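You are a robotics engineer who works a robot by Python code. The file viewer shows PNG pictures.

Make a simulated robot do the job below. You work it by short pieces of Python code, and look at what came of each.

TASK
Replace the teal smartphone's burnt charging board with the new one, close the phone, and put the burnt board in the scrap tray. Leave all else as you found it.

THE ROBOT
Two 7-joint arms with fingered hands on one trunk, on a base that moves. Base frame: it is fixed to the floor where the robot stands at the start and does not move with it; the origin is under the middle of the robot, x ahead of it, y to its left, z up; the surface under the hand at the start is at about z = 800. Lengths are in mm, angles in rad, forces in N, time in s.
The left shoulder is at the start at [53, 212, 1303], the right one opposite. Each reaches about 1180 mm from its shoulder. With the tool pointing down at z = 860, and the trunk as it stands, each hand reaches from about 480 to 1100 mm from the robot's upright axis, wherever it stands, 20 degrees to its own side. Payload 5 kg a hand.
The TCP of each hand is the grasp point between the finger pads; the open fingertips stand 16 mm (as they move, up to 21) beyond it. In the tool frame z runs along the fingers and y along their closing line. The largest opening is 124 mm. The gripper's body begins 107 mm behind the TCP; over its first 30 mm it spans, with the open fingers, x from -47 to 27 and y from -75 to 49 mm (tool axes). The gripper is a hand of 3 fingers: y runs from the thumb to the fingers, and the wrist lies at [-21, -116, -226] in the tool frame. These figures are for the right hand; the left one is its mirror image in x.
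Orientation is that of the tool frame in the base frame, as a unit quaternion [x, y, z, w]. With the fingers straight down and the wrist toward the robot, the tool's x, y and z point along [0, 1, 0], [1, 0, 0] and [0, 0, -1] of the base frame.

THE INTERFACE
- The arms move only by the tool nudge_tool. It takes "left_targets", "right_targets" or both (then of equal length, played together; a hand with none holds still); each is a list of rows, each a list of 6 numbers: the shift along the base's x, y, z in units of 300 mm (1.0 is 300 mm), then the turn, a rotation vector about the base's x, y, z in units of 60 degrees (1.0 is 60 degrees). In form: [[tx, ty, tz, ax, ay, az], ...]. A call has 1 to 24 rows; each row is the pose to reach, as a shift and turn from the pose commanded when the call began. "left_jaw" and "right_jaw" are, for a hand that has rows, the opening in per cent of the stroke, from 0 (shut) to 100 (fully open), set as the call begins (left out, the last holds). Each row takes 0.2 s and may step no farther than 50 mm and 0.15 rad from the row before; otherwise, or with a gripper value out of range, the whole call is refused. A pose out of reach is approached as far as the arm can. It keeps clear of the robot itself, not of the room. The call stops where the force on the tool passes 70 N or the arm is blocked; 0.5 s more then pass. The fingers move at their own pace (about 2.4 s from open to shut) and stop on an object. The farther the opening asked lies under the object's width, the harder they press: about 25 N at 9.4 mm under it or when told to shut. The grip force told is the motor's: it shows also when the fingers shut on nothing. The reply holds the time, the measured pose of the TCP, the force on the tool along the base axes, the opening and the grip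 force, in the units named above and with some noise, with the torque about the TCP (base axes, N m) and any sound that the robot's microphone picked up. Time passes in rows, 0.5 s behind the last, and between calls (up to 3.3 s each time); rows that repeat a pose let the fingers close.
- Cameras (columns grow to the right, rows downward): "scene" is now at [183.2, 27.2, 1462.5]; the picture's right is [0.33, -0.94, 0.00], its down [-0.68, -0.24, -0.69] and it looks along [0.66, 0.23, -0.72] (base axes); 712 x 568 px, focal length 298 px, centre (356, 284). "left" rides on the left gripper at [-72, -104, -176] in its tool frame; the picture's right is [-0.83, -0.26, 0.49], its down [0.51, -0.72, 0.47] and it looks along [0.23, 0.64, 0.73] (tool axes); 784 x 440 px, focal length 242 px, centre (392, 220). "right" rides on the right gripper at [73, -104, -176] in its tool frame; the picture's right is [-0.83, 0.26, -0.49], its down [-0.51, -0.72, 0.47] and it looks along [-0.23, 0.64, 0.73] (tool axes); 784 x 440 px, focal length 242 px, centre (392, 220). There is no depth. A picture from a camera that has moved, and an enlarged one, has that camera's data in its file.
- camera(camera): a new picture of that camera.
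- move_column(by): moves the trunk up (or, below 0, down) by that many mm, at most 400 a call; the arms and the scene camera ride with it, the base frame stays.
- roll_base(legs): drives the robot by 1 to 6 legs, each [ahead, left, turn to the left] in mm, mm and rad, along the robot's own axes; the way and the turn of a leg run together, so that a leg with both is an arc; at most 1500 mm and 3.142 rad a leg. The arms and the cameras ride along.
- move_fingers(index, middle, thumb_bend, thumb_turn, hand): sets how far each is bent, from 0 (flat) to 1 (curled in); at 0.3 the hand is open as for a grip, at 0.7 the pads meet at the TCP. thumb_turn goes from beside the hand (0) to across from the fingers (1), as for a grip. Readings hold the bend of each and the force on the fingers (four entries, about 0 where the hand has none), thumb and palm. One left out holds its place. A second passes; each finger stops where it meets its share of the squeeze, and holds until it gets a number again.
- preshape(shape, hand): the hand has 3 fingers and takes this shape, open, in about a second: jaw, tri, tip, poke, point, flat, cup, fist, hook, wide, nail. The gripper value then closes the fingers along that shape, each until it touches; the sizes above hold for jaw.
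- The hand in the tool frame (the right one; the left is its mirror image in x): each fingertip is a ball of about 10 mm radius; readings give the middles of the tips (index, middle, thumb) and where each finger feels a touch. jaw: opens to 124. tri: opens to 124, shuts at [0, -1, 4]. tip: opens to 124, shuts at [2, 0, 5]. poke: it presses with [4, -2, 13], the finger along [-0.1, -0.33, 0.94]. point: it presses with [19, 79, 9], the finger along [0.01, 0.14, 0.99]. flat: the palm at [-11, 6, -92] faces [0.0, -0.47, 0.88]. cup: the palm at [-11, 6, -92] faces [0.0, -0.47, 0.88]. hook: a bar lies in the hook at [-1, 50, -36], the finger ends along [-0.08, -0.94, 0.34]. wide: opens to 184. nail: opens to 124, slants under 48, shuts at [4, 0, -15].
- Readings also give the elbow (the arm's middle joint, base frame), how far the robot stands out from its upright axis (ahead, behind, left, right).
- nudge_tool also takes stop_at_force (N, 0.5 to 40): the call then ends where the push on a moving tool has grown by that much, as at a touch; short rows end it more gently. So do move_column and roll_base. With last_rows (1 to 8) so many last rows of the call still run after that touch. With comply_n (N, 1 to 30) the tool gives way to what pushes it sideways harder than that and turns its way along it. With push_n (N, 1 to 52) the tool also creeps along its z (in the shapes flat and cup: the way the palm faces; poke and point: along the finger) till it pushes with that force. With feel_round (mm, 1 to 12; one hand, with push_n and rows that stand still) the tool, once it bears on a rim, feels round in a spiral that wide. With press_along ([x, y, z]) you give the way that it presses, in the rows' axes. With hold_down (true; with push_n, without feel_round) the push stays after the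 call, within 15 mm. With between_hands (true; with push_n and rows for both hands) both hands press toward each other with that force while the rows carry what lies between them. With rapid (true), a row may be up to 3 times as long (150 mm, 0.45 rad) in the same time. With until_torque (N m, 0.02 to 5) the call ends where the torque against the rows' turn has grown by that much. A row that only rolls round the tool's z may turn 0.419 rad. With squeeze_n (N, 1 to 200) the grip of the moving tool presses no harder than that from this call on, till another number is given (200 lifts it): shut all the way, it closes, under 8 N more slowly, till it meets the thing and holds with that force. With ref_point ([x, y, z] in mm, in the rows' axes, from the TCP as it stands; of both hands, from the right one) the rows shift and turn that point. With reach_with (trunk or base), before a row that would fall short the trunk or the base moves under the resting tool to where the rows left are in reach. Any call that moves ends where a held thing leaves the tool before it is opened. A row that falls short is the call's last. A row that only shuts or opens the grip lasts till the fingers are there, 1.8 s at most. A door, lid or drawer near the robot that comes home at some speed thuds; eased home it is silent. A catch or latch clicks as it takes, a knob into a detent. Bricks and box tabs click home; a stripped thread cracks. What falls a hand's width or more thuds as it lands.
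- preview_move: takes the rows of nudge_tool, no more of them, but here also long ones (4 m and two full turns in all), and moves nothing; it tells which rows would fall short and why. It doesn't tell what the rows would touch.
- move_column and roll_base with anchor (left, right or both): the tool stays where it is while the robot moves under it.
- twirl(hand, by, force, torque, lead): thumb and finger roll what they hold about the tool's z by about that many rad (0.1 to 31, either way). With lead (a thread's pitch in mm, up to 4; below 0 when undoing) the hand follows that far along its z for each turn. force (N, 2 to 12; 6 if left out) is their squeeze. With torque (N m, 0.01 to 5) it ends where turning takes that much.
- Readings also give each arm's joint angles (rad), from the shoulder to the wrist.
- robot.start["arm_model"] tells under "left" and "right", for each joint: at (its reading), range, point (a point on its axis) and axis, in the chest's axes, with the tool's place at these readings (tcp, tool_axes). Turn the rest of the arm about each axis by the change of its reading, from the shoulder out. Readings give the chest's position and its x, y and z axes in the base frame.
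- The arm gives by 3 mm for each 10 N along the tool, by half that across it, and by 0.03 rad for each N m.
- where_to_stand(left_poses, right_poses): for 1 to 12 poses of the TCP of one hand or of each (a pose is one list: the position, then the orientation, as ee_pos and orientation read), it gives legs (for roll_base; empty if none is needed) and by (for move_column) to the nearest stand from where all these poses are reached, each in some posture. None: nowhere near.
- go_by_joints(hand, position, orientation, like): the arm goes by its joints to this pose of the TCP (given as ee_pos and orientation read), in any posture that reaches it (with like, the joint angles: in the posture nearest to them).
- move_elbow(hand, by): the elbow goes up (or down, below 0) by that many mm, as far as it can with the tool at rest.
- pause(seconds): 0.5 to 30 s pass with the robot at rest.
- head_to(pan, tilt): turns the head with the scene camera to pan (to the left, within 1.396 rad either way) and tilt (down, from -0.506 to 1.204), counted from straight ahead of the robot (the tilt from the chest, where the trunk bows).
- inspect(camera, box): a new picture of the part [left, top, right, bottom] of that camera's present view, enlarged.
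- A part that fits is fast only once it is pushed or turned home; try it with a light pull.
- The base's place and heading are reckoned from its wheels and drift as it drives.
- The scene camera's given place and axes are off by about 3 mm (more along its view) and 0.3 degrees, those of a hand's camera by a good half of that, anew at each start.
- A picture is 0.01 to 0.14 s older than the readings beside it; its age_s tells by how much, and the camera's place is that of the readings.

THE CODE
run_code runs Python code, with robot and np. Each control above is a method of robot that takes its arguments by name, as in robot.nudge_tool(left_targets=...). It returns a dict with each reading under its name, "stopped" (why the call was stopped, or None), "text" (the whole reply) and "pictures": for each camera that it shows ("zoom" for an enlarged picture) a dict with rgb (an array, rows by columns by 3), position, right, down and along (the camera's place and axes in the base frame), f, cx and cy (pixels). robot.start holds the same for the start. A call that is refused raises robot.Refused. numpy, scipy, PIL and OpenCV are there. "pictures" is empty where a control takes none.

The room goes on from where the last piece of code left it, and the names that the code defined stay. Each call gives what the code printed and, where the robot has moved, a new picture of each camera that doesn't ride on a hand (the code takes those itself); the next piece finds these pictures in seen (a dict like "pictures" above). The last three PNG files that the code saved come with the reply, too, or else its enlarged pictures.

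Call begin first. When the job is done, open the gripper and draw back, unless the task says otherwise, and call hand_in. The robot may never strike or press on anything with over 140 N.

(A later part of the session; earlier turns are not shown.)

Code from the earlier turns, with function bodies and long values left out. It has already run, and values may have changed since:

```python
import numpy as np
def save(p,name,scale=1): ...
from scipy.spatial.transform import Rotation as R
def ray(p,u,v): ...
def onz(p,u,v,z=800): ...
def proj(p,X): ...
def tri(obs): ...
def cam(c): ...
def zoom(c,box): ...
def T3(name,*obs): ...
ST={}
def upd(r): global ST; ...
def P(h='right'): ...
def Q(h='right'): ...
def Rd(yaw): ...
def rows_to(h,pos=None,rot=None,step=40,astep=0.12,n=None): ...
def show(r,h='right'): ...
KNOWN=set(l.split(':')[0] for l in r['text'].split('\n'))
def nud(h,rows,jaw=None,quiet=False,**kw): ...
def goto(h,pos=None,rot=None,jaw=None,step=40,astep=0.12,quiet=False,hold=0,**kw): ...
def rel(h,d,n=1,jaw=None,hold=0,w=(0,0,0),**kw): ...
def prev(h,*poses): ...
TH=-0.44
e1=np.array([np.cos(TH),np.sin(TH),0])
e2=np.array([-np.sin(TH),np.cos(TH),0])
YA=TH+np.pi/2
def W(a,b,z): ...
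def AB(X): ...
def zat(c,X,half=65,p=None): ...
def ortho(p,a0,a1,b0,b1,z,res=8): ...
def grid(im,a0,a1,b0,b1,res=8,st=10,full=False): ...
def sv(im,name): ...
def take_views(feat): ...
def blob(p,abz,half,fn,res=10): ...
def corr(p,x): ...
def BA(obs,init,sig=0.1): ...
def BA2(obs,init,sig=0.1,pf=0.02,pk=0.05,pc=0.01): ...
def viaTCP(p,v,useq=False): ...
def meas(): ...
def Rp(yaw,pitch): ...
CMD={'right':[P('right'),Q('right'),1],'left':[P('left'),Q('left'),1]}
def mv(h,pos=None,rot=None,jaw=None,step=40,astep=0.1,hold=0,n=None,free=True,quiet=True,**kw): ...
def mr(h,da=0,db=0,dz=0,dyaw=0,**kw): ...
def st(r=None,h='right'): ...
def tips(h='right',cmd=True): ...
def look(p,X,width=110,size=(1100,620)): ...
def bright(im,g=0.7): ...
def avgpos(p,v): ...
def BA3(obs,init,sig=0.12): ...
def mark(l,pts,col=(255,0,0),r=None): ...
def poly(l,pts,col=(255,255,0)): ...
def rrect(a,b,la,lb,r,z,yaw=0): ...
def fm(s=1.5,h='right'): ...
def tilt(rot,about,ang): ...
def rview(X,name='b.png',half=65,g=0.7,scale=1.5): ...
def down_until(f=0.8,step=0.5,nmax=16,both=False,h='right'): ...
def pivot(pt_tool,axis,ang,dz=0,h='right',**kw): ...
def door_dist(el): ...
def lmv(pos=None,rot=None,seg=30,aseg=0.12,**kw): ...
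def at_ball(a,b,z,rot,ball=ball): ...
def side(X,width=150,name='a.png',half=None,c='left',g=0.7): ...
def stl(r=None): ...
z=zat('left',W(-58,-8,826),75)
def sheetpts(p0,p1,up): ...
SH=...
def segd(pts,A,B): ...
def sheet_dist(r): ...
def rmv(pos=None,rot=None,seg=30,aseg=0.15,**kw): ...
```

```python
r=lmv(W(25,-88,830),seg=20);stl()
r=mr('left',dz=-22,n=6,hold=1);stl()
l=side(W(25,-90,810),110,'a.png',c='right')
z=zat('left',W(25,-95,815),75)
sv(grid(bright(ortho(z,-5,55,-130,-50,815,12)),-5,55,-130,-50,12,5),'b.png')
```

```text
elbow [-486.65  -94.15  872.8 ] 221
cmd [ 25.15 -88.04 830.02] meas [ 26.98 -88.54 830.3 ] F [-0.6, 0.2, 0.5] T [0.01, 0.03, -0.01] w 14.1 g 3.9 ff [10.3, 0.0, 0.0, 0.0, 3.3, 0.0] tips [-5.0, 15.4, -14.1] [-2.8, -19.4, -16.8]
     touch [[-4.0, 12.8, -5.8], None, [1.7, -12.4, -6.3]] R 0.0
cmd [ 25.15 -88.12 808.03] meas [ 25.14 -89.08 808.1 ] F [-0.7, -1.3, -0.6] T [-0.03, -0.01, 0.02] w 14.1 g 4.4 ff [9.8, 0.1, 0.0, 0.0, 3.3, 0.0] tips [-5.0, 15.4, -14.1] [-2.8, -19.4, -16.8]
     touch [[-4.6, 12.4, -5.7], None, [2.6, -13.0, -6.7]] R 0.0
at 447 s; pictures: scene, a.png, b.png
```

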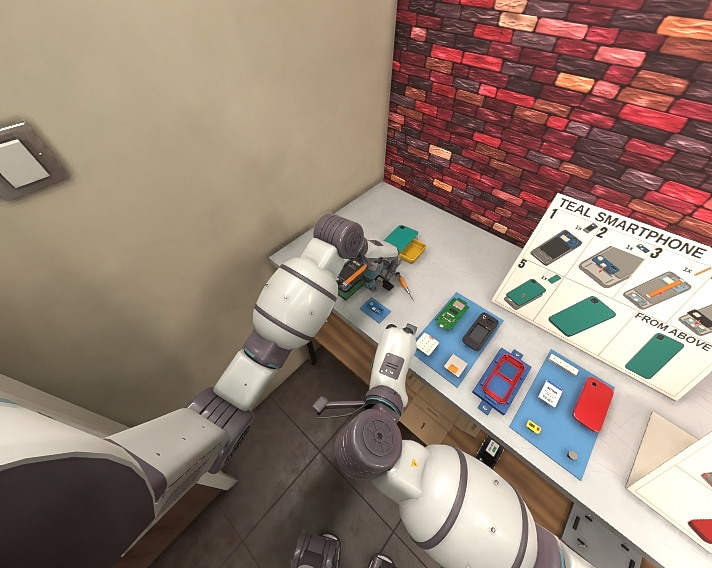

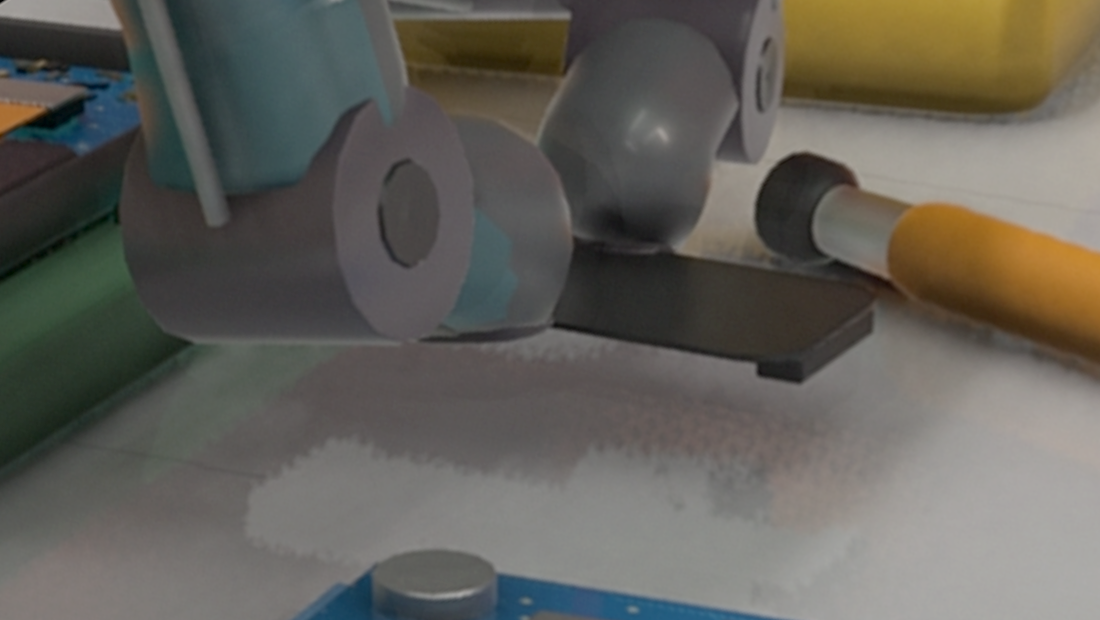

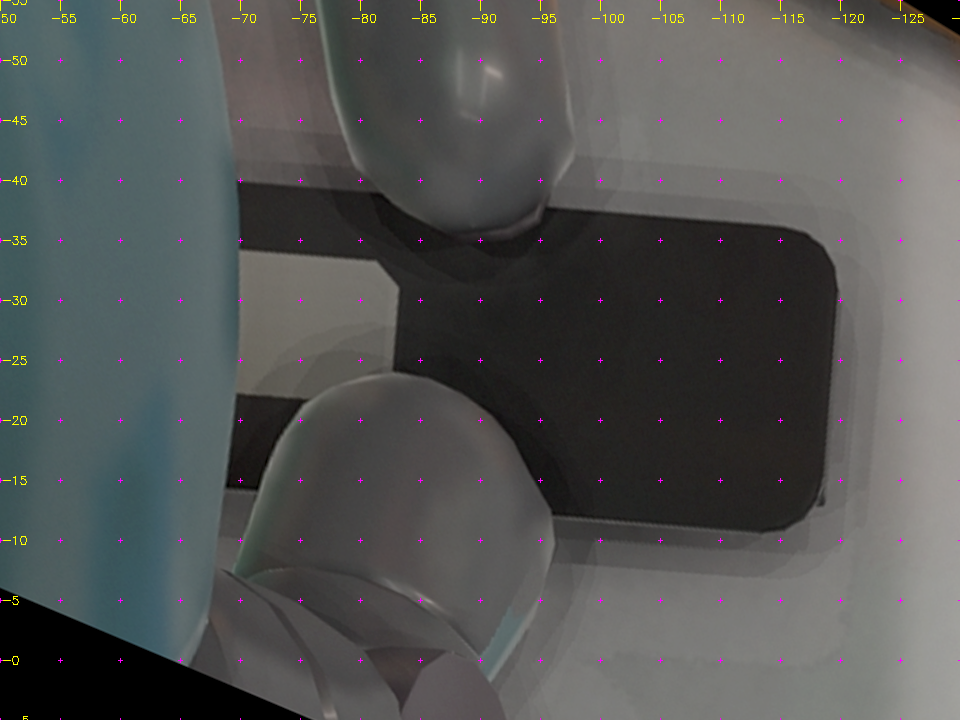

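```python
r=mr('left',dz=-7,dyaw=0.08,n=4,hold=1);stl()
r=mr('left',dz=-3,n=3,hold=1,free=False);stl()
for i in range(10):
    r=mr('left',dz=-0.5,hold=2,free=False);f=r['left_mean force'];print(round(CMD['left'][0][2],1),f,r['left_finger forces'],r.get('left_touch'))
    if f[2]>0.9 or r['stopped']: break
l=side(W(25,-90,805),110,'a.png',c='right')
```

```text
cmd [ 25.06 -88.16 801.17] meas [ 23.94 -88.65 802.9 ] F [0.5, -0.4, 0.5] T [-0.02, -0.02, 0.06] w 14.1 g 4.1 ff [9.5, 0.0, 0.0, 0.0, 3.3, 0.0] tips [-5.0, 15.4, -14.1] [-2.8, -19.4, -16.8]
     touch [[-3.7, 12.9, -5.8], None, [2.4, -11.7, -6.0]] R 0.0
cmd [ 25.06 -88.16 798.17] meas [ 24.76 -87.82 798.1 ] F [-0.8, -0.1, -0.4] T [0.0, -0.02, 0.0] w 14.1 g 4.8 ff [9.5, 0.0, 0.0, 0.1, 3.3, 0.1] tips [-5.0, 15.4, -14.1] [-2.8, -19.4, -16.8]
     touch [[-4.5, 13.2, -6.2], None, [1.9, -11.9, -5.6]] R 0.1
797.7 [0.2, 0.19, 0.01] [9.4, 0.1, 0.1, 0.1, 3.3, 0.1] [[-4.1, 13.4, -5.9], None, [2.0, -12.0, -5.8]]
797.2 [-0.53, 0.18, 0.06] [9.4, 0.0, 0.0, 0.0, 3.3, 0.0] [[-3.9, 12.6, -6.1], None, [1.5, -12.1, -6.1]]
796.7 [-0.16, -0.16, 0.23] [9.4, 0.0, 0.1, 0.0, 3.2, 0.0] [[-3.9, 13.4, -5.4], None, [2.4, -11.9, -6.4]]
796.2 [0.27, -0.23, 1.52] [10.6, 0.1, 0.1, 0.1, 4.2, 0.0] [[-3.7, 13.5, -5.4], None, [3.5, -12.0, -6.6]]
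at 453 s; pictures: scene, a.png
```

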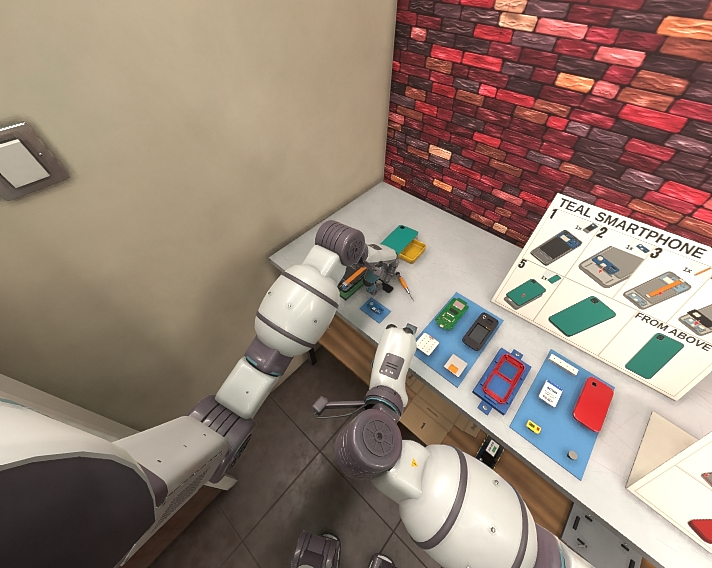

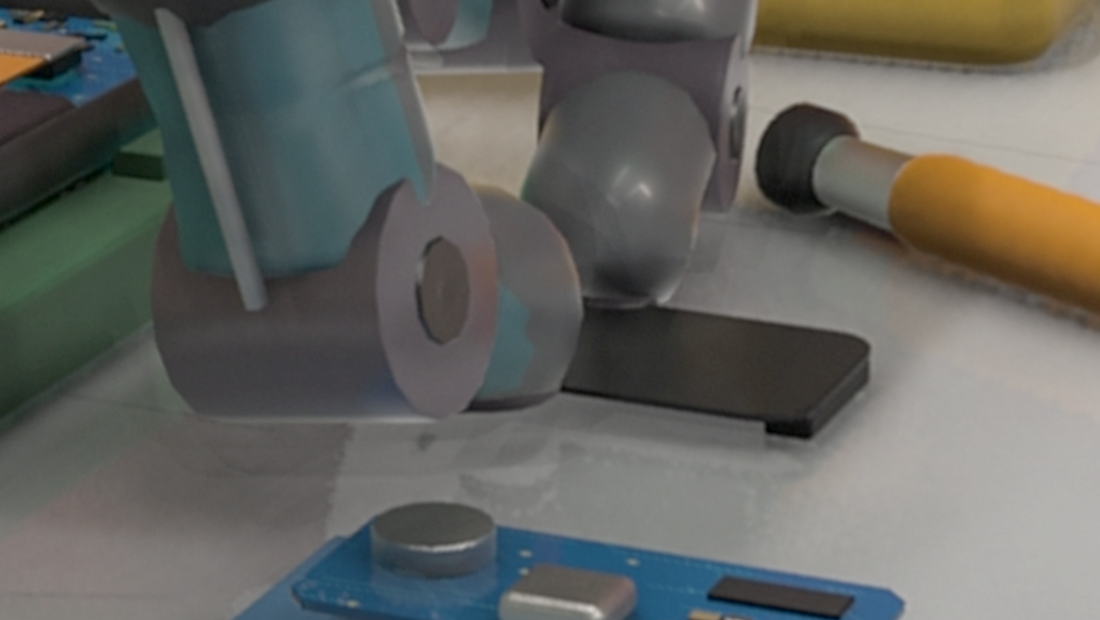

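```python
spk_park=[CMD['left'][0].copy(),CMD['left'][1]]
r=mr('left',jaw=22,hold=6,free=False);stl()
z=zat('left',W(25,-95,803),75)
sv(grid(bright(ortho(z,-5,55,-130,-50,802.5,12)),-5,55,-130,-50,12,5),'b.png')
l=side(W(25,-90,805),110,'a.png',c='right')
```

```text
cmd [ 25.06 -88.16 796.17] meas [ 24.65 -88.75 796.8 ] F [0.03, -0.05, 0.54] T [-0.01, 0.0, 0.0] w 28.3 g 0.0 ff [1.2, 0.0, 0.0, 0.0, 0.0, 0.0] tips [-3.8, 23.7, -14.0] [-2.3, -23.6, -16.6]
     touch [[0.3, 21.6, -5.8], None, None] R 0.0
at 455 s; pictures: scene, b.png, a.png
```

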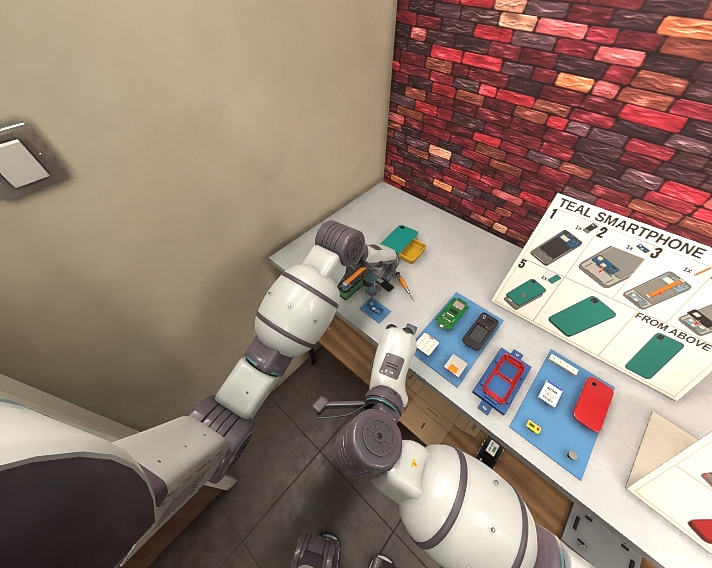

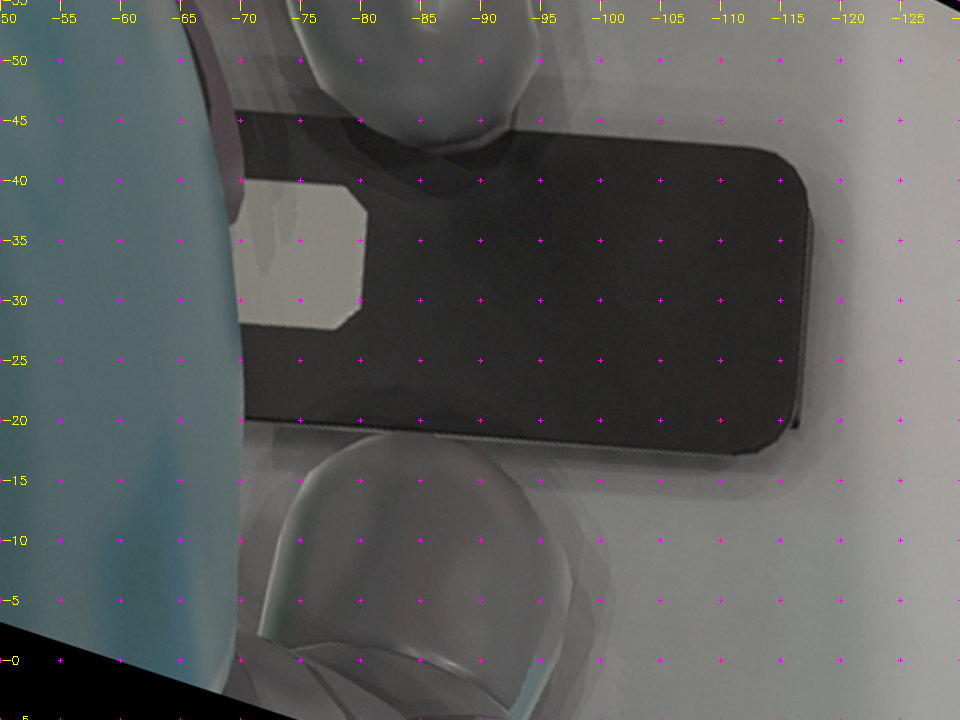

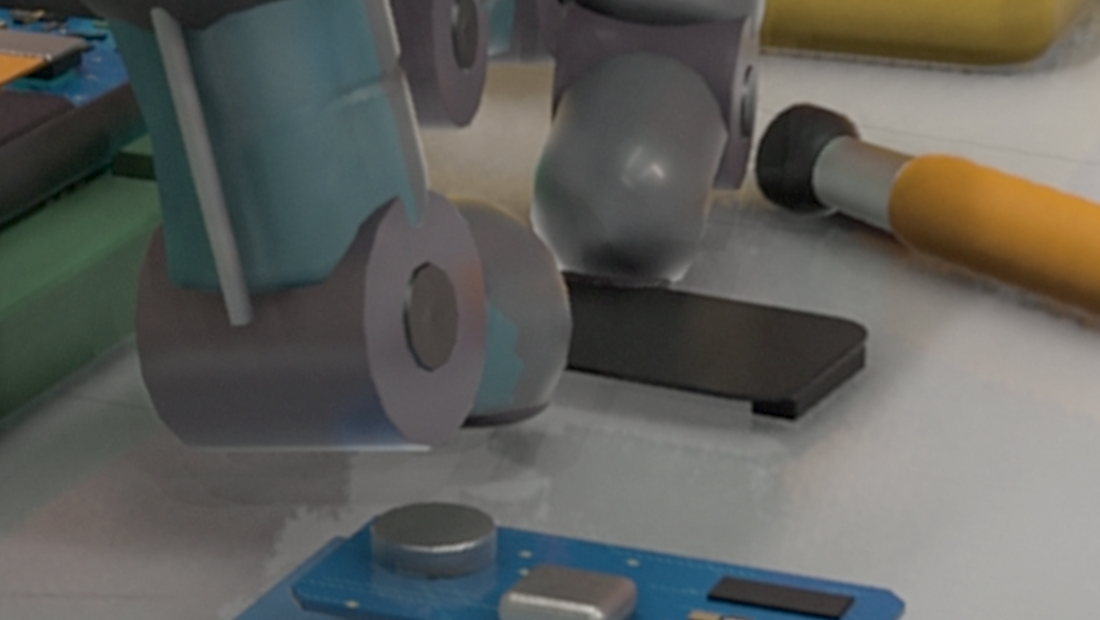

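```python
r=mr('left',dz=-0.8,hold=2,free=False);stl()
r=mr('left',da=3,n=3,hold=1,free=False);stl()
z=zat('left',W(30,-95,803),75)
sv(grid(bright(ortho(z,0,60,-130,-50,802.5,12)),0,60,-130,-50,12,5),'b.png')
```

```text
cmd [ 25.06 -88.16 795.37] meas [ 24.5  -89.38 795.6 ] F [-0.02, -0.24, 0.37] T [0.01, 0.0, -0.02] w 26.6 g 0.1 ff [0.7, 0.0, 0.0, 0.1, 0.1, 0.0] tips [-4.1, 23.4, -13.9] [-2.3, -23.6, -16.6]
     touch [[-1.3, 20.4, -6.0], None, None] R 0.1
cmd [ 28.06 -88.16 795.37] meas [ 27.67 -89.54 794.9 ] F [-0.8, 0.2, -1.0] T [-0.04, 0.01, 0.01] w 26.6 g 0.1 ff [0.0, 0.1, 0.0, 0.1, 0.1, 0.1] tips [-4.1, 23.4, -13.9] [-2.3, -23.6, -16.6]
     touch None R 0.1
at 457 s; pictures: scene, b.png
```

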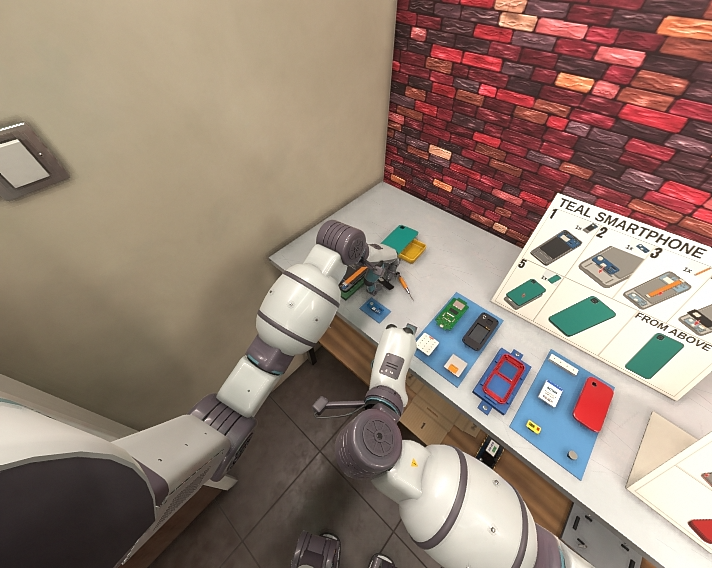

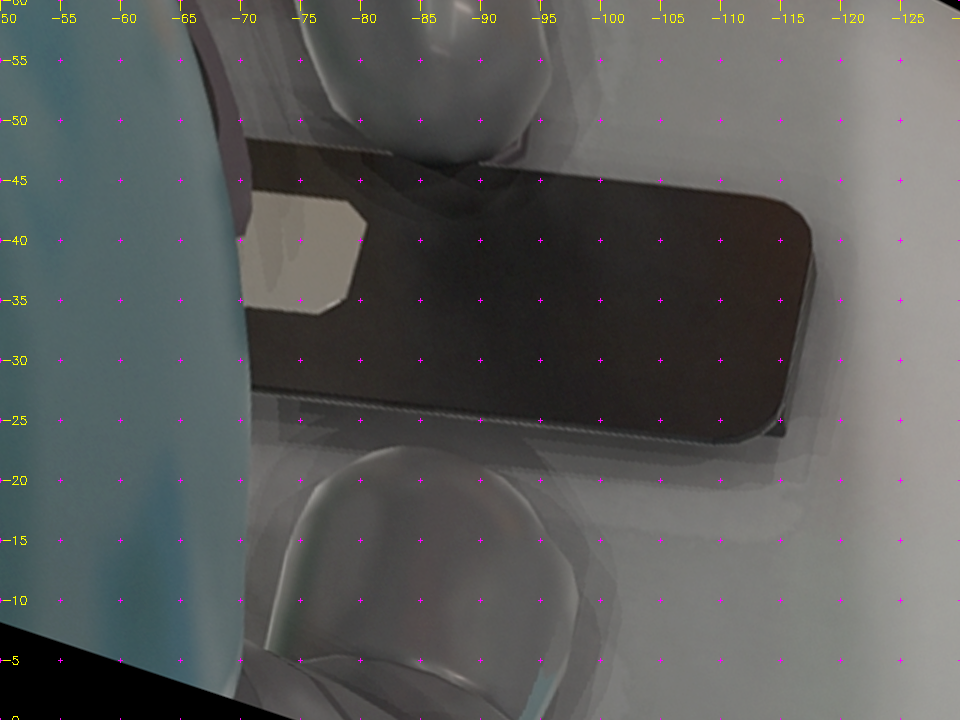

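```python
r=mr('left',dz=4,n=5,hold=1,free=False);stl()
l=side(W(30,-90,805),110,'a.png',c='right')
r=mr('left',dz=12,n=4,hold=1);stl()
z=zat('left',W(30,-95,803),75)
sv(grid(bright(ortho(z,0,60,-130,-50,802.5,12)),0,60,-130,-50,12,5),'b.png')
```

```text
cmd [ 28.06 -88.16 799.37] meas [ 28.8  -87.24 799.4 ] F [0.0, 0.3, 0.1] T [-0.01, 0.01, -0.02] w 26.6 g 0.1 ff [0.0, 0.1, 0.1, 0.0, 0.0, 0.0] tips [-4.1, 23.4, -13.9] [-2.3, -23.6, -16.6]
     touch None R 0.1
cmd [ 28.   -88.07 811.41] meas [ 27.24 -86.98 811.8 ] F [0.0, 0.8, -0.3] T [-0.01, 0.02, -0.01] w 26.6 g 0.1 ff [0.0, 0.0, 0.0, 0.0, 0.0, 0.0] tips [-4.1, 23.4, -13.9] [-2.3, -23.6, -16.6]
     touch None R 0.0
at 459 s; pictures: scene, a.png, b.png
```

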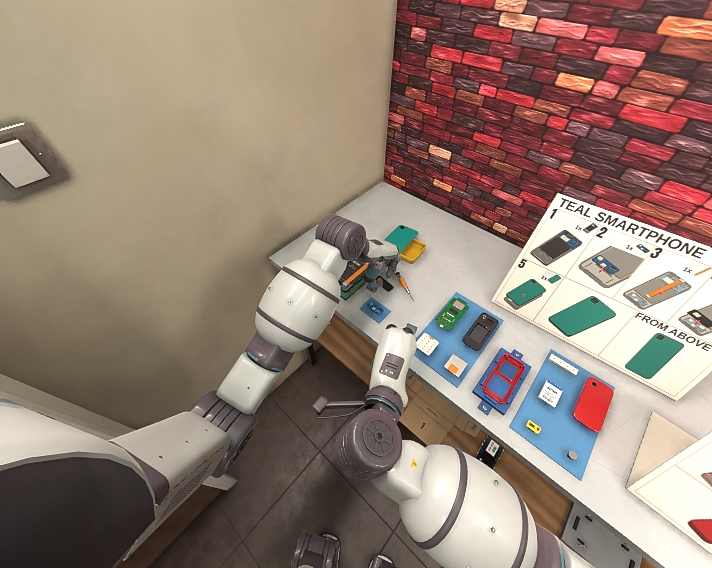

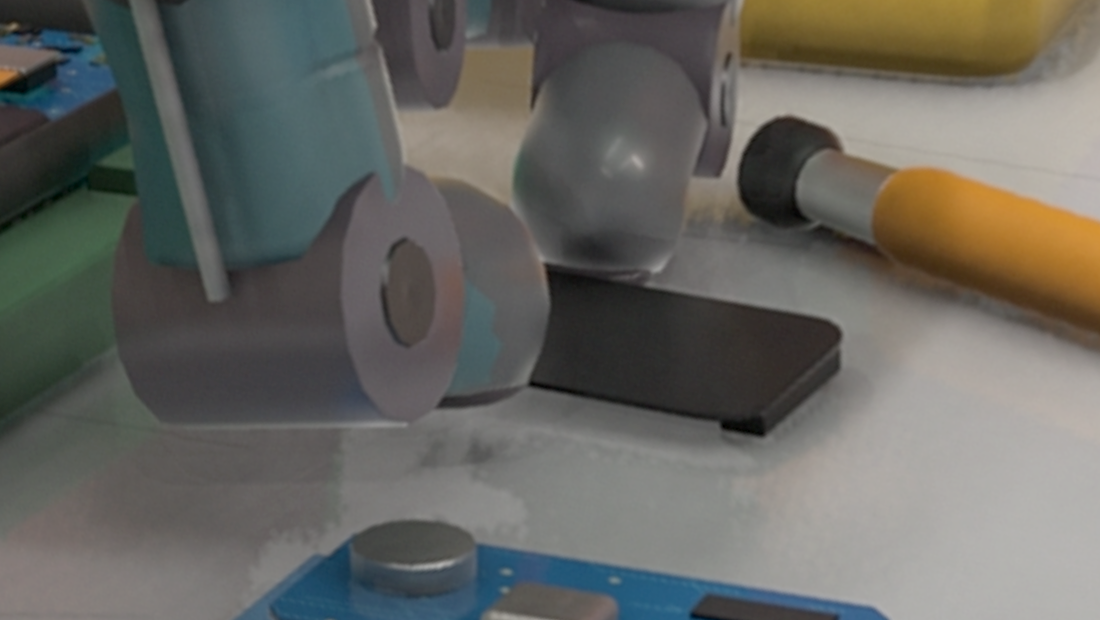

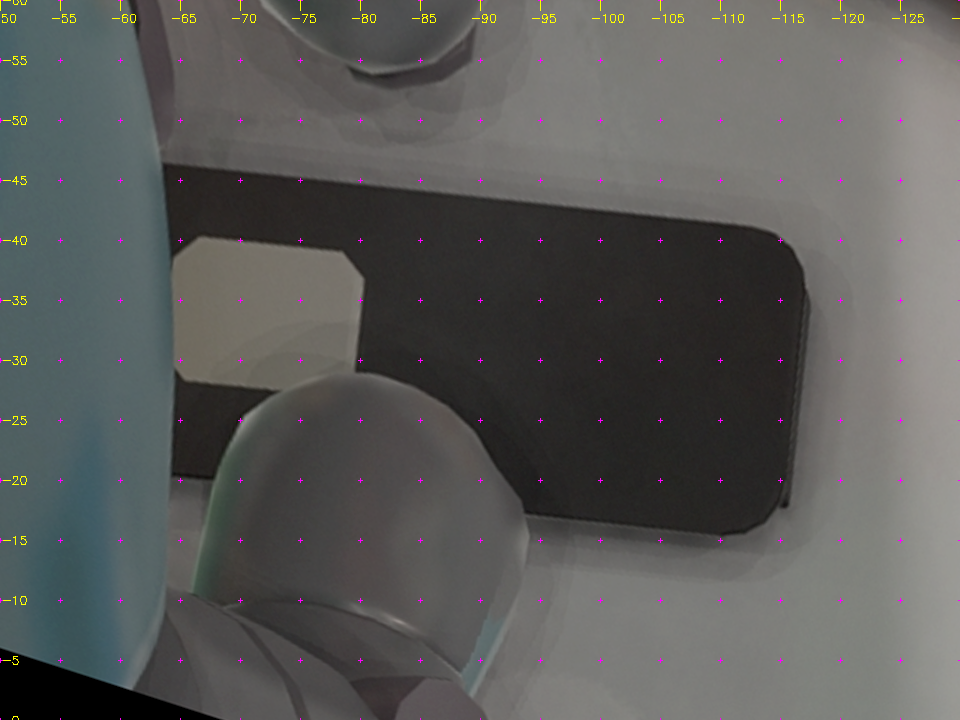

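```python
r=mr('left',dz=40,n=3)
r=lmv(W(20,60,865),Rd(TH));stl()
zD=zat('left',W(-55,-2,816),65)
sv(grid(bright(ortho(zD,-82,-25,-42,38,817,13)),-82,-25,-42,38,13,5),'a.png')
zE=zat('left',W(0,-2,816),150)
sv(grid(bright(ortho(zE,-85,85,-45,40,818,6)),-85,85,-45,40,6),'b.png')
l=side(W(-45,-2,818),100,'c.png',c='right')
```

```text
elbow [-487.87  -17.14  909.  ] 177
cmd [ 19.99  59.95 864.98] meas [ 19.83  59.3  864.8 ] F [-0.3, 0.3, -0.5] T [0.01, 0.0, 0.0] w 26.6 g 0.0 ff [0.1, 0.0, 0.1, 0.0, 0.0, 0.1] tips [-4.1, 23.4, -13.9] [-2.3, -23.6, -16.6]
     touch None R 0.0
at 465 s; pictures: scene, a.png, b.png, c.png
```

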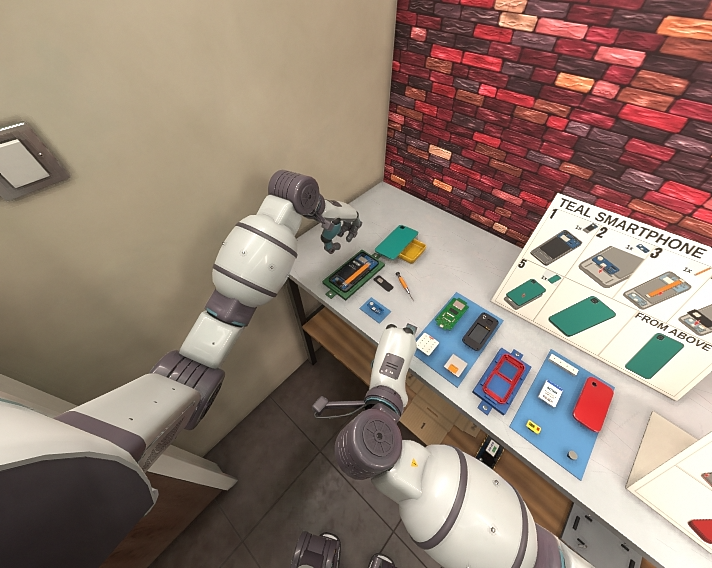

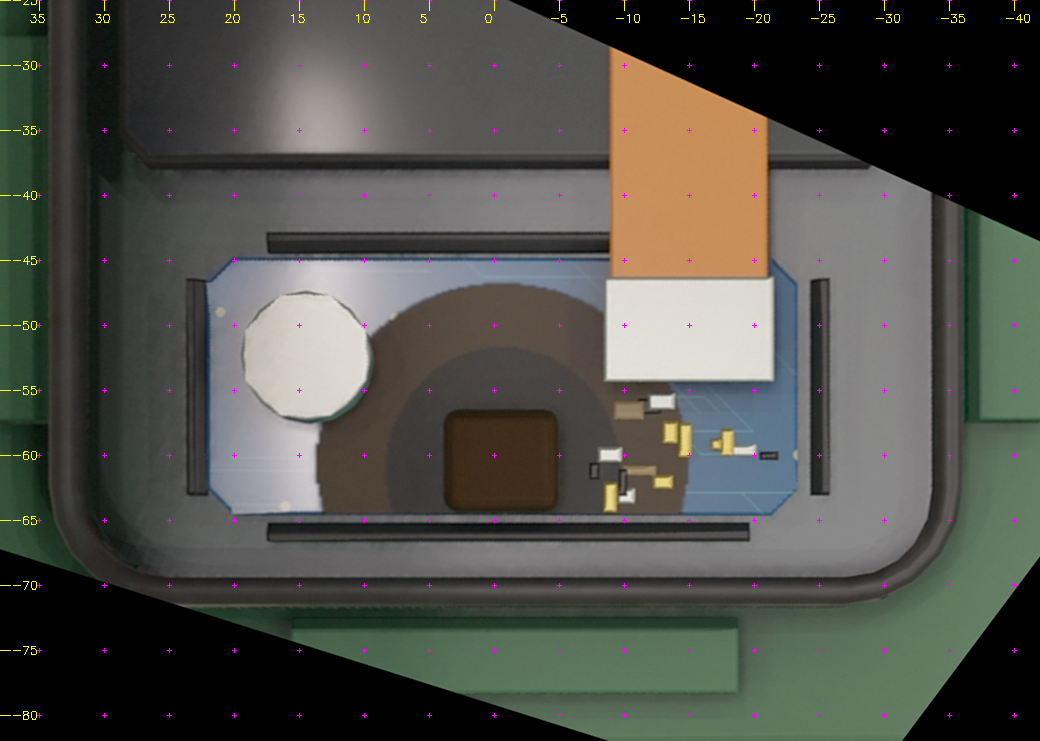

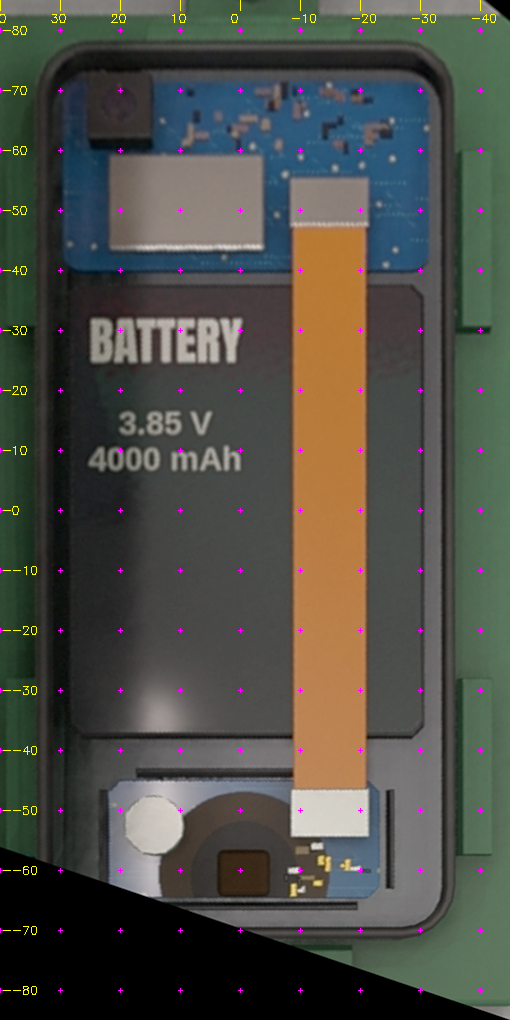

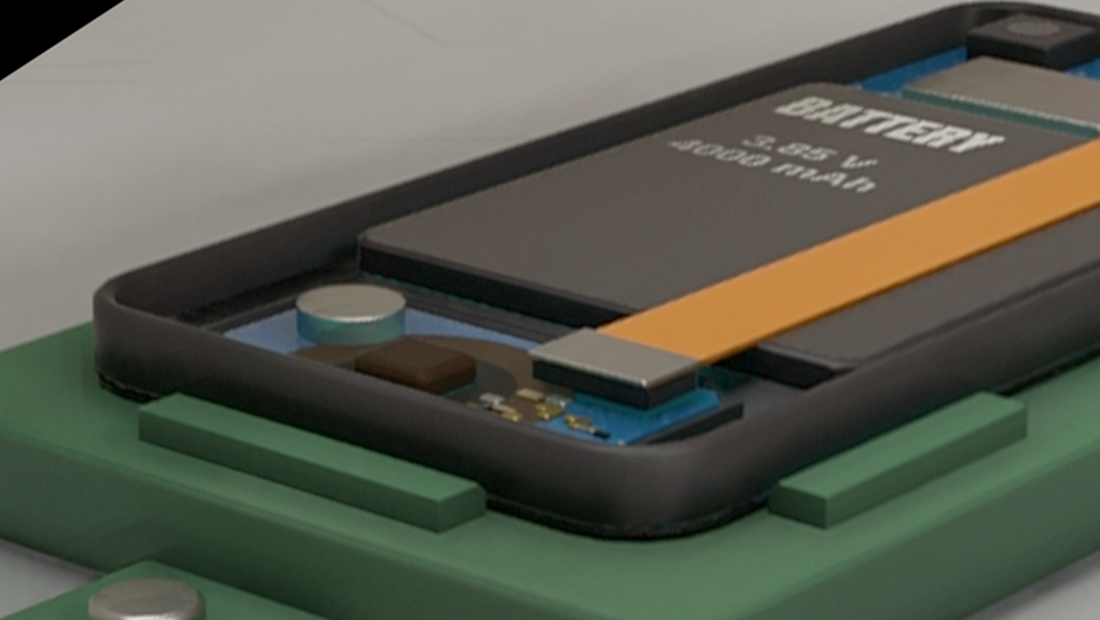

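```python
r=lmv(W(-70,10,890),Rp(TH,0.3))
r=upd(robot.preshape(shape='poke',hand='left'));r=upd(robot.pause(seconds=1.0));print(r['left_fingertips'])
ballL=np.array(r['left_fingertips'][0])
RhL=Rp(TH,0.55)
r=lmv(at_ball(-75,0,870,RhL,ballL),RhL)
r=rmv(W(-90,-230,900),Rp(TH+0.3,0.2))
r=rmv(W(-20,-140,900),Rd(YA-0.7))
r=upd(robot.preshape(shape='nail',hand='right'))
r=rmv(W(10,-60,880),Rd(YA))
r=rmv(W(10,-16.5,850),Rd(YA),jaw=9,hold=3);st()
save(cam('left'),'a.png',1.5)
```

```text
tuck 133 -> [-526.59  -99.69  860.3 ]
elbow [-590.51 -136.97  844.  ] 201
[[-5.5, 1.1, 3.3], [13.0, -4.9, -56.1], [-7.7, -4.1, -50.5]]
elbow [-655.65 -164.1   836.7 ] 219
R elbow [-226.28 -675.86  870.6 ] sheet 198
R elbow [-133.17 -629.7   925.1 ] sheet 160
R elbow [ -78.39 -585.01  978.  ] sheet 155
R elbow [ -91.3 -548.2  972.9] sheet 191
cmd [  9.97 -16.53 849.88] meas [  9.62 -16.91 848.4 ] F [0.17, 0.23, -0.14] T [0.01, 0.01, -0.04] w 11.7 g 0.1 ff [0.0, 0.1, 0.0, 0.0, 0.0, 0.1] tips [5.2, 14.8, -13.8] [2.9, -16.4, -17.4]
at 493 s; pictures: scene, a.png
```

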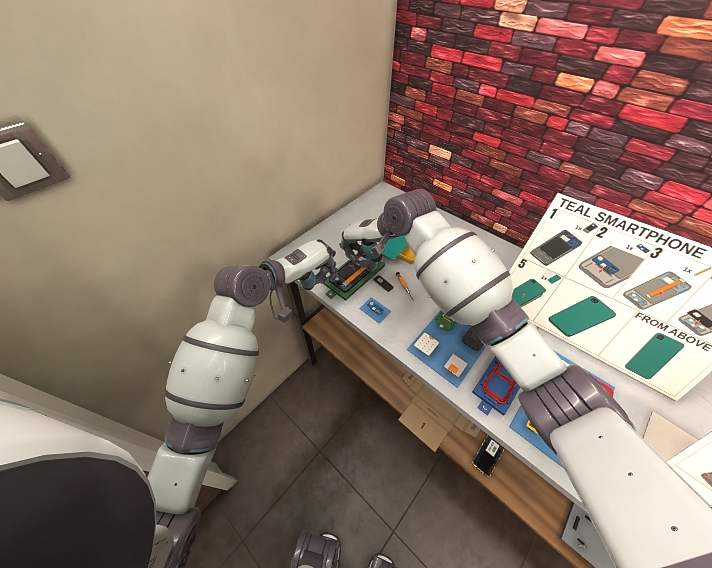

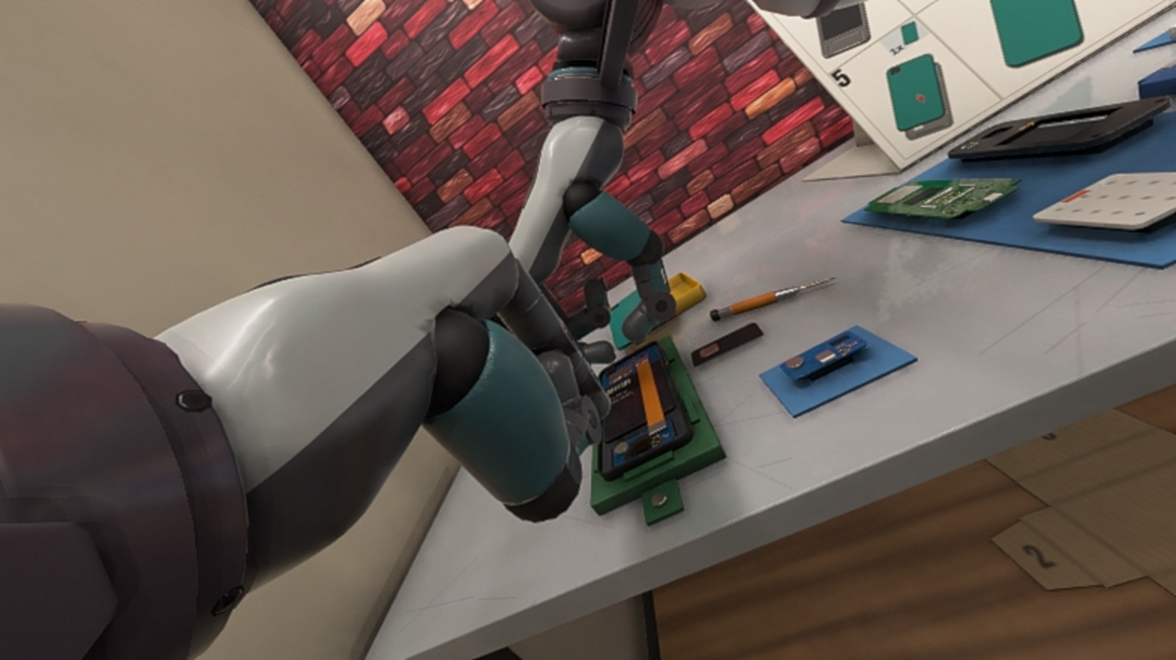

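```python
def Rn(yaw,pitch=0,roll=0):
    # pitch>0: index side down (thumb nail points down); roll>0: tool +x side up
    return Rd(yaw)*R.from_rotvec([pitch,0,0])*R.from_rotvec([0,roll,0])
Rf=Rn(YA-0.08,0.0,0.10);print(Rf.apply([0,1,0]),Rf.apply([1,0,0]),Rn(YA,0.1).apply([0,1,0]))
r=mv('right',W(1.5,-16.5,832),Rf,jaw=6,step=10,hold=4);st()
r=mv('right',W(1.5,-16.5,818),Rf,step=5,hold=1);st()
r=lmv(at_ball(-34,8,845,RhL,ballL),RhL);r=lmv(at_ball(-34,8,833,RhL,ballL),RhL,seg=6)
for i in range(20):
    r=mr('left',dz=-1.0,hold=1,free=False);ff=r['left_finger forces']
    if ff[0]>5 or r['stopped']: break
stl()
l=side(W(-3,-16,822),70,'a.png',c='left')
z=rview(W(-12,-16,819))
```

```text
[0.5  0.87 0.  ] [-0.86  0.49  0.1 ] [ 0.42  0.9  -0.1 ]
cmd [  1.44 -16.53 831.96] meas [  0.67 -16.93 831.5 ] F [-0.12, -0.03, 0.01] T [0.01, 0.05, 0.0] w 6.9 g 0.0 ff [0.0, 0.1, 0.0, 0.0, 0.0, 0.0] tips [6.1, 13.5, -13.3] [2.9, -14.6, -15.3]
cmd [  1.5  -16.55 817.97] meas [  1.47 -17.21 817.6 ] F [0.5, -0.4, 0.3] T [0.02, 0.01, -0.01] w 6.9 g 0.1 ff [0.0, 0.0, 0.0, 0.0, 0.1, 0.0] tips [6.1, 13.5, -13.3] [2.9, -14.6, -15.3]
elbow [-626.39 -157.95  838.  ] 214
elbow [-629.29 -159.76  838.  ] 216
cmd [-36.58  13.53 825.24] meas [-35.96  13.69 828.9 ] F [0.2, -0.3, 6.3] T [0.0, -0.04, 0.04] w 0.0 g 0.2 ff [6.2, 0.1, 0.0, 0.0, 0.0, 0.1] tips [-3.9, 1.9, 3.5] [-7.8, -4.3, -49.4]
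     touch [[-4.3, -2.0, 10.4], None, None] R 0.1
at 505 s; pictures: scene, a.png, b.png
```

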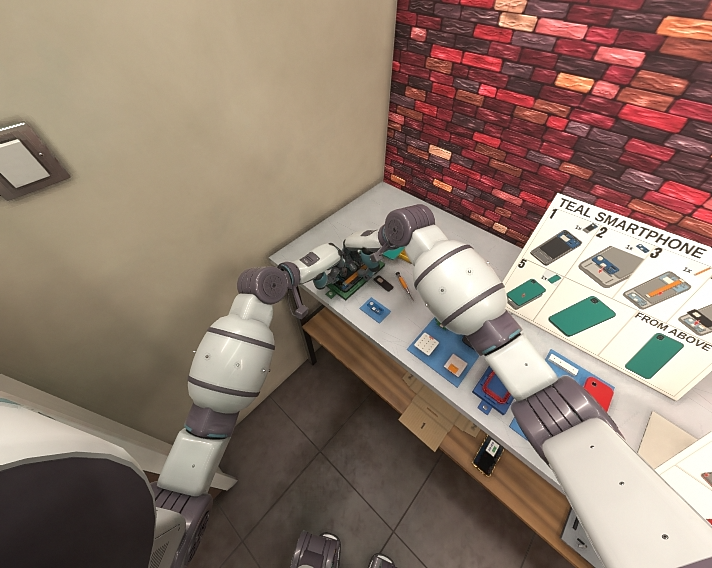

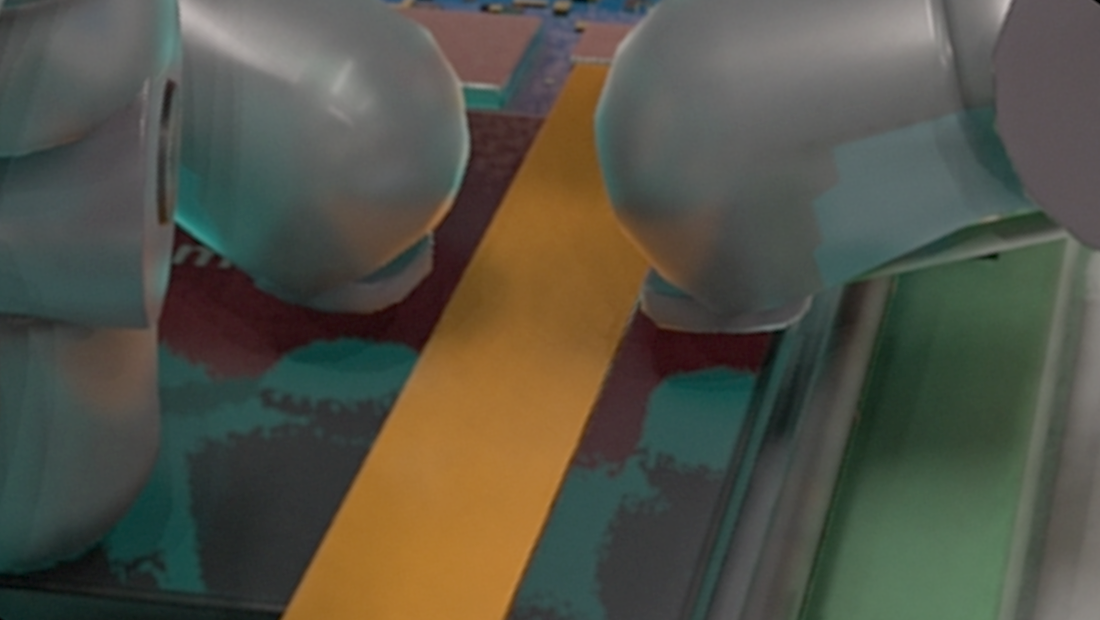

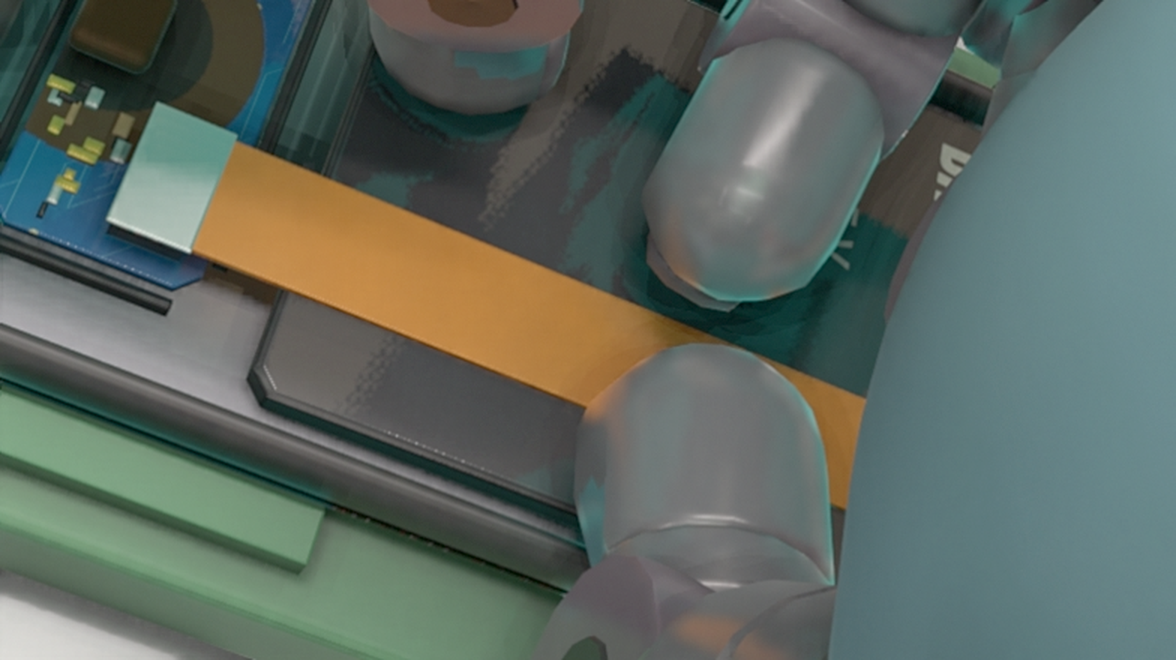

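```python
def str_(r=None):
    r=r or ST;st(r,'right');print('     touch',r.get('right_touch'),'L',r['left_finger forces'][0])
r=mr('right',db=1.2,dz=-2.5,hold=1,free=False)
for i in range(14):
    r=mr('right',dz=-0.5,hold=1,free=False);ff=r['right_finger forces']
    if ff[0]+ff[4]>0.3: str_()
    if ff[4]>2.0 or ff[0]>2.5: break
l=side(W(-3,-16,820),60,'a.png',c='left')
```

```text
cmd [  1.5  -15.35 812.97] meas [  1.24 -15.55 814.1 ] F [0.5, 0.2, 0.2] T [0.02, 0.01, -0.01] w 7.0 g 0.1 ff [0.4, 0.0, 0.0, 0.0, 0.0, 0.0] tips [6.1, 14.0, -13.6] [2.9, -14.6, -15.3]
     touch [[5.5, 14.1, -4.2], None, None] L 6.5
cmd [  1.5  -15.35 812.47] meas [  1.24 -15.55 814.1 ] F [0.1, -0.7, 0.4] T [-0.01, 0.01, -0.02] w 7.4 g 0.1 ff [0.0, 0.1, 0.1, 0.0, 0.4, 0.0] tips [6.1, 14.0, -13.6] [2.9, -14.6, -15.3]
     touch [None, None, [2.3, -20.1, -6.2]] L 6.7
cmd [  1.5  -15.35 811.97] meas [  2.43 -14.33 813.9 ] F [-0.7, 1.0, 2.0] T [0.01, 0.02, -0.04] w 7.4 g 0.1 ff [1.1, 0.0, 0.0, 0.0, 1.0, 0.0] tips [6.1, 14.0, -13.6] [2.9, -14.6, -15.3]
     touch [[4.3, 13.6, -5.7], None, [0.2, -13.0, -6.3]] L 6.4
cmd [  1.5  -15.35 811.47] meas [  2.48 -14.19 813.8 ] F [-0.9, -0.1, 4.4] T [0.0, 0.0, -0.01] w 7.5 g 0.1 ff [1.6, 0.1, 0.0, 0.0, 3.3, 0.1] tips [6.1, 14.0, -13.6] [2.9, -14.6, -15.3]
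     touch [[4.5, 13.6, -5.2], None, [-1.5, -11.4, -6.4]] L 5.8
at 510 s; pictures: scene, a.png
```

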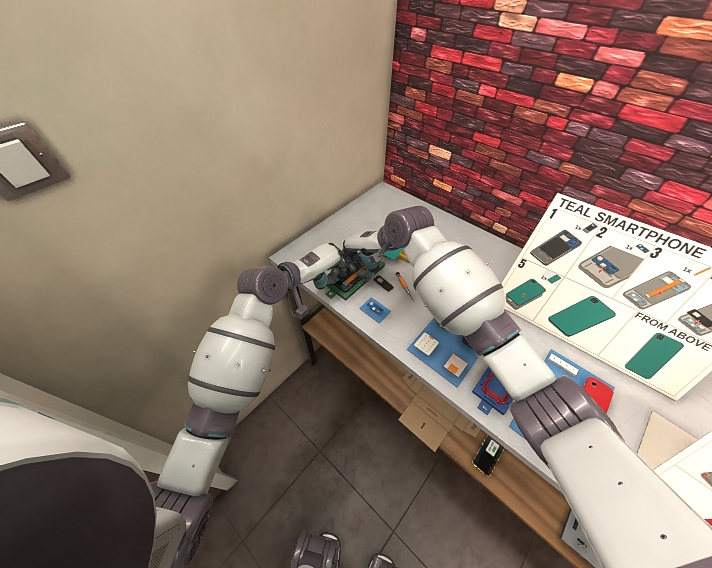

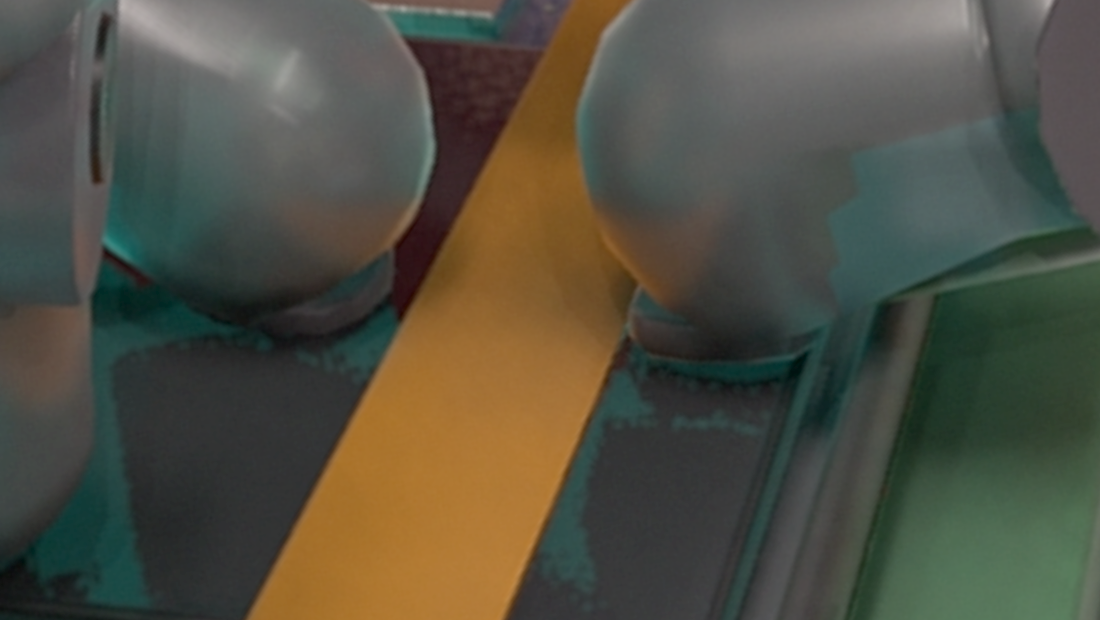

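```python
r=mr('right',jaw=0,hold=7,free=False,squeeze_n=4);str_()
l=side(W(-3,-16,820),60,'a.png',c='left');zF0=rview(W(-20,-16,819),None,half=80)
G_flex=[CMD['right'][0].copy(),CMD['right'][1]]
for i in range(7):
    r=mr('right',dz=0.7,hold=2,free=False);str_()
    if 'heard' in r['text'] or r['stopped']: break
l=side(W(-3,-16,820),60,'b.png',c='left');z=rview(W(-20,-16,819),'c.png',half=80)
```

```text
cmd [  1.5  -15.35 811.47] meas [  2.26 -13.97 813.7 ] F [0.47, 0.54, 3.44] T [0.02, -0.01, 0.02] w 5.6 g 4.1 ff [7.3, 0.0, 0.1, 0.1, 5.0, 0.1] tips [6.3, 12.4, -14.3] [2.4, -15.1, -16.6]
     touch [[1.1, 7.1, -6.2], None, [-2.5, -8.7, -6.0]] L 6.2
cmd [  1.5  -15.35 812.17] meas [  2.49 -13.75 813.8 ] F [-1.0, -0.05, 2.62] T [0.05, -0.01, -0.03] w 5.7 g 4.0 ff [5.3, 0.0, 0.0, 0.1, 5.5, 0.0] tips [6.3, 12.4, -14.3] [3.4, -15.1, -16.2]
     touch [[1.2, 7.0, -6.5], None, [-2.1, -8.4, -6.3]] L 6.0
t 513.8 stop: stopped in row 3 (right hand): the held thing left the tool; the commanded pose is now the measured one | ee_pos=[809.4, 219.0, 813.6] orientation=[0.255, 0.966, 0.013, -0.048] wrist_force=[-1.0, -1.0, -0.7] mean force=[-0.99, -1.76, -0.32] ft_torque=[-0.02, 0.03, -0.03] gripper_width=2.3 grasp_force=3.7 finger forces=[0.0, 0.0, 0.1, 0.0, 2.3, 0.0] fingertips=[[5.6, 8.5, -14.6], [-12.9, -3.5, -67.1], [3.4, -13.5, -16.9]]
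   >> right joints allow a turn about the tool's z of: [2.269, -1.745]
   >> stopped in row 3 (right hand): the held thing left the tool; the commanded pose is now the measured one
cmd [  0.84 -17.29 813.6 ] meas [  0.84 -17.29 813.6 ] F [-0.99, -1.76, -0.32] T [-0.02, 0.03, -0.03] w 2.3 g 3.7 ff [0.0, 0.0, 0.1, 0.0, 2.3, 0.0] tips [5.6, 8.5, -14.6] [3.4, -13.5, -16.9]
     touch [None, None, [-2.9, -4.5, -5.4]] L 2.0
at 514 s; pictures: scene, a.png, b.png, c.png
```

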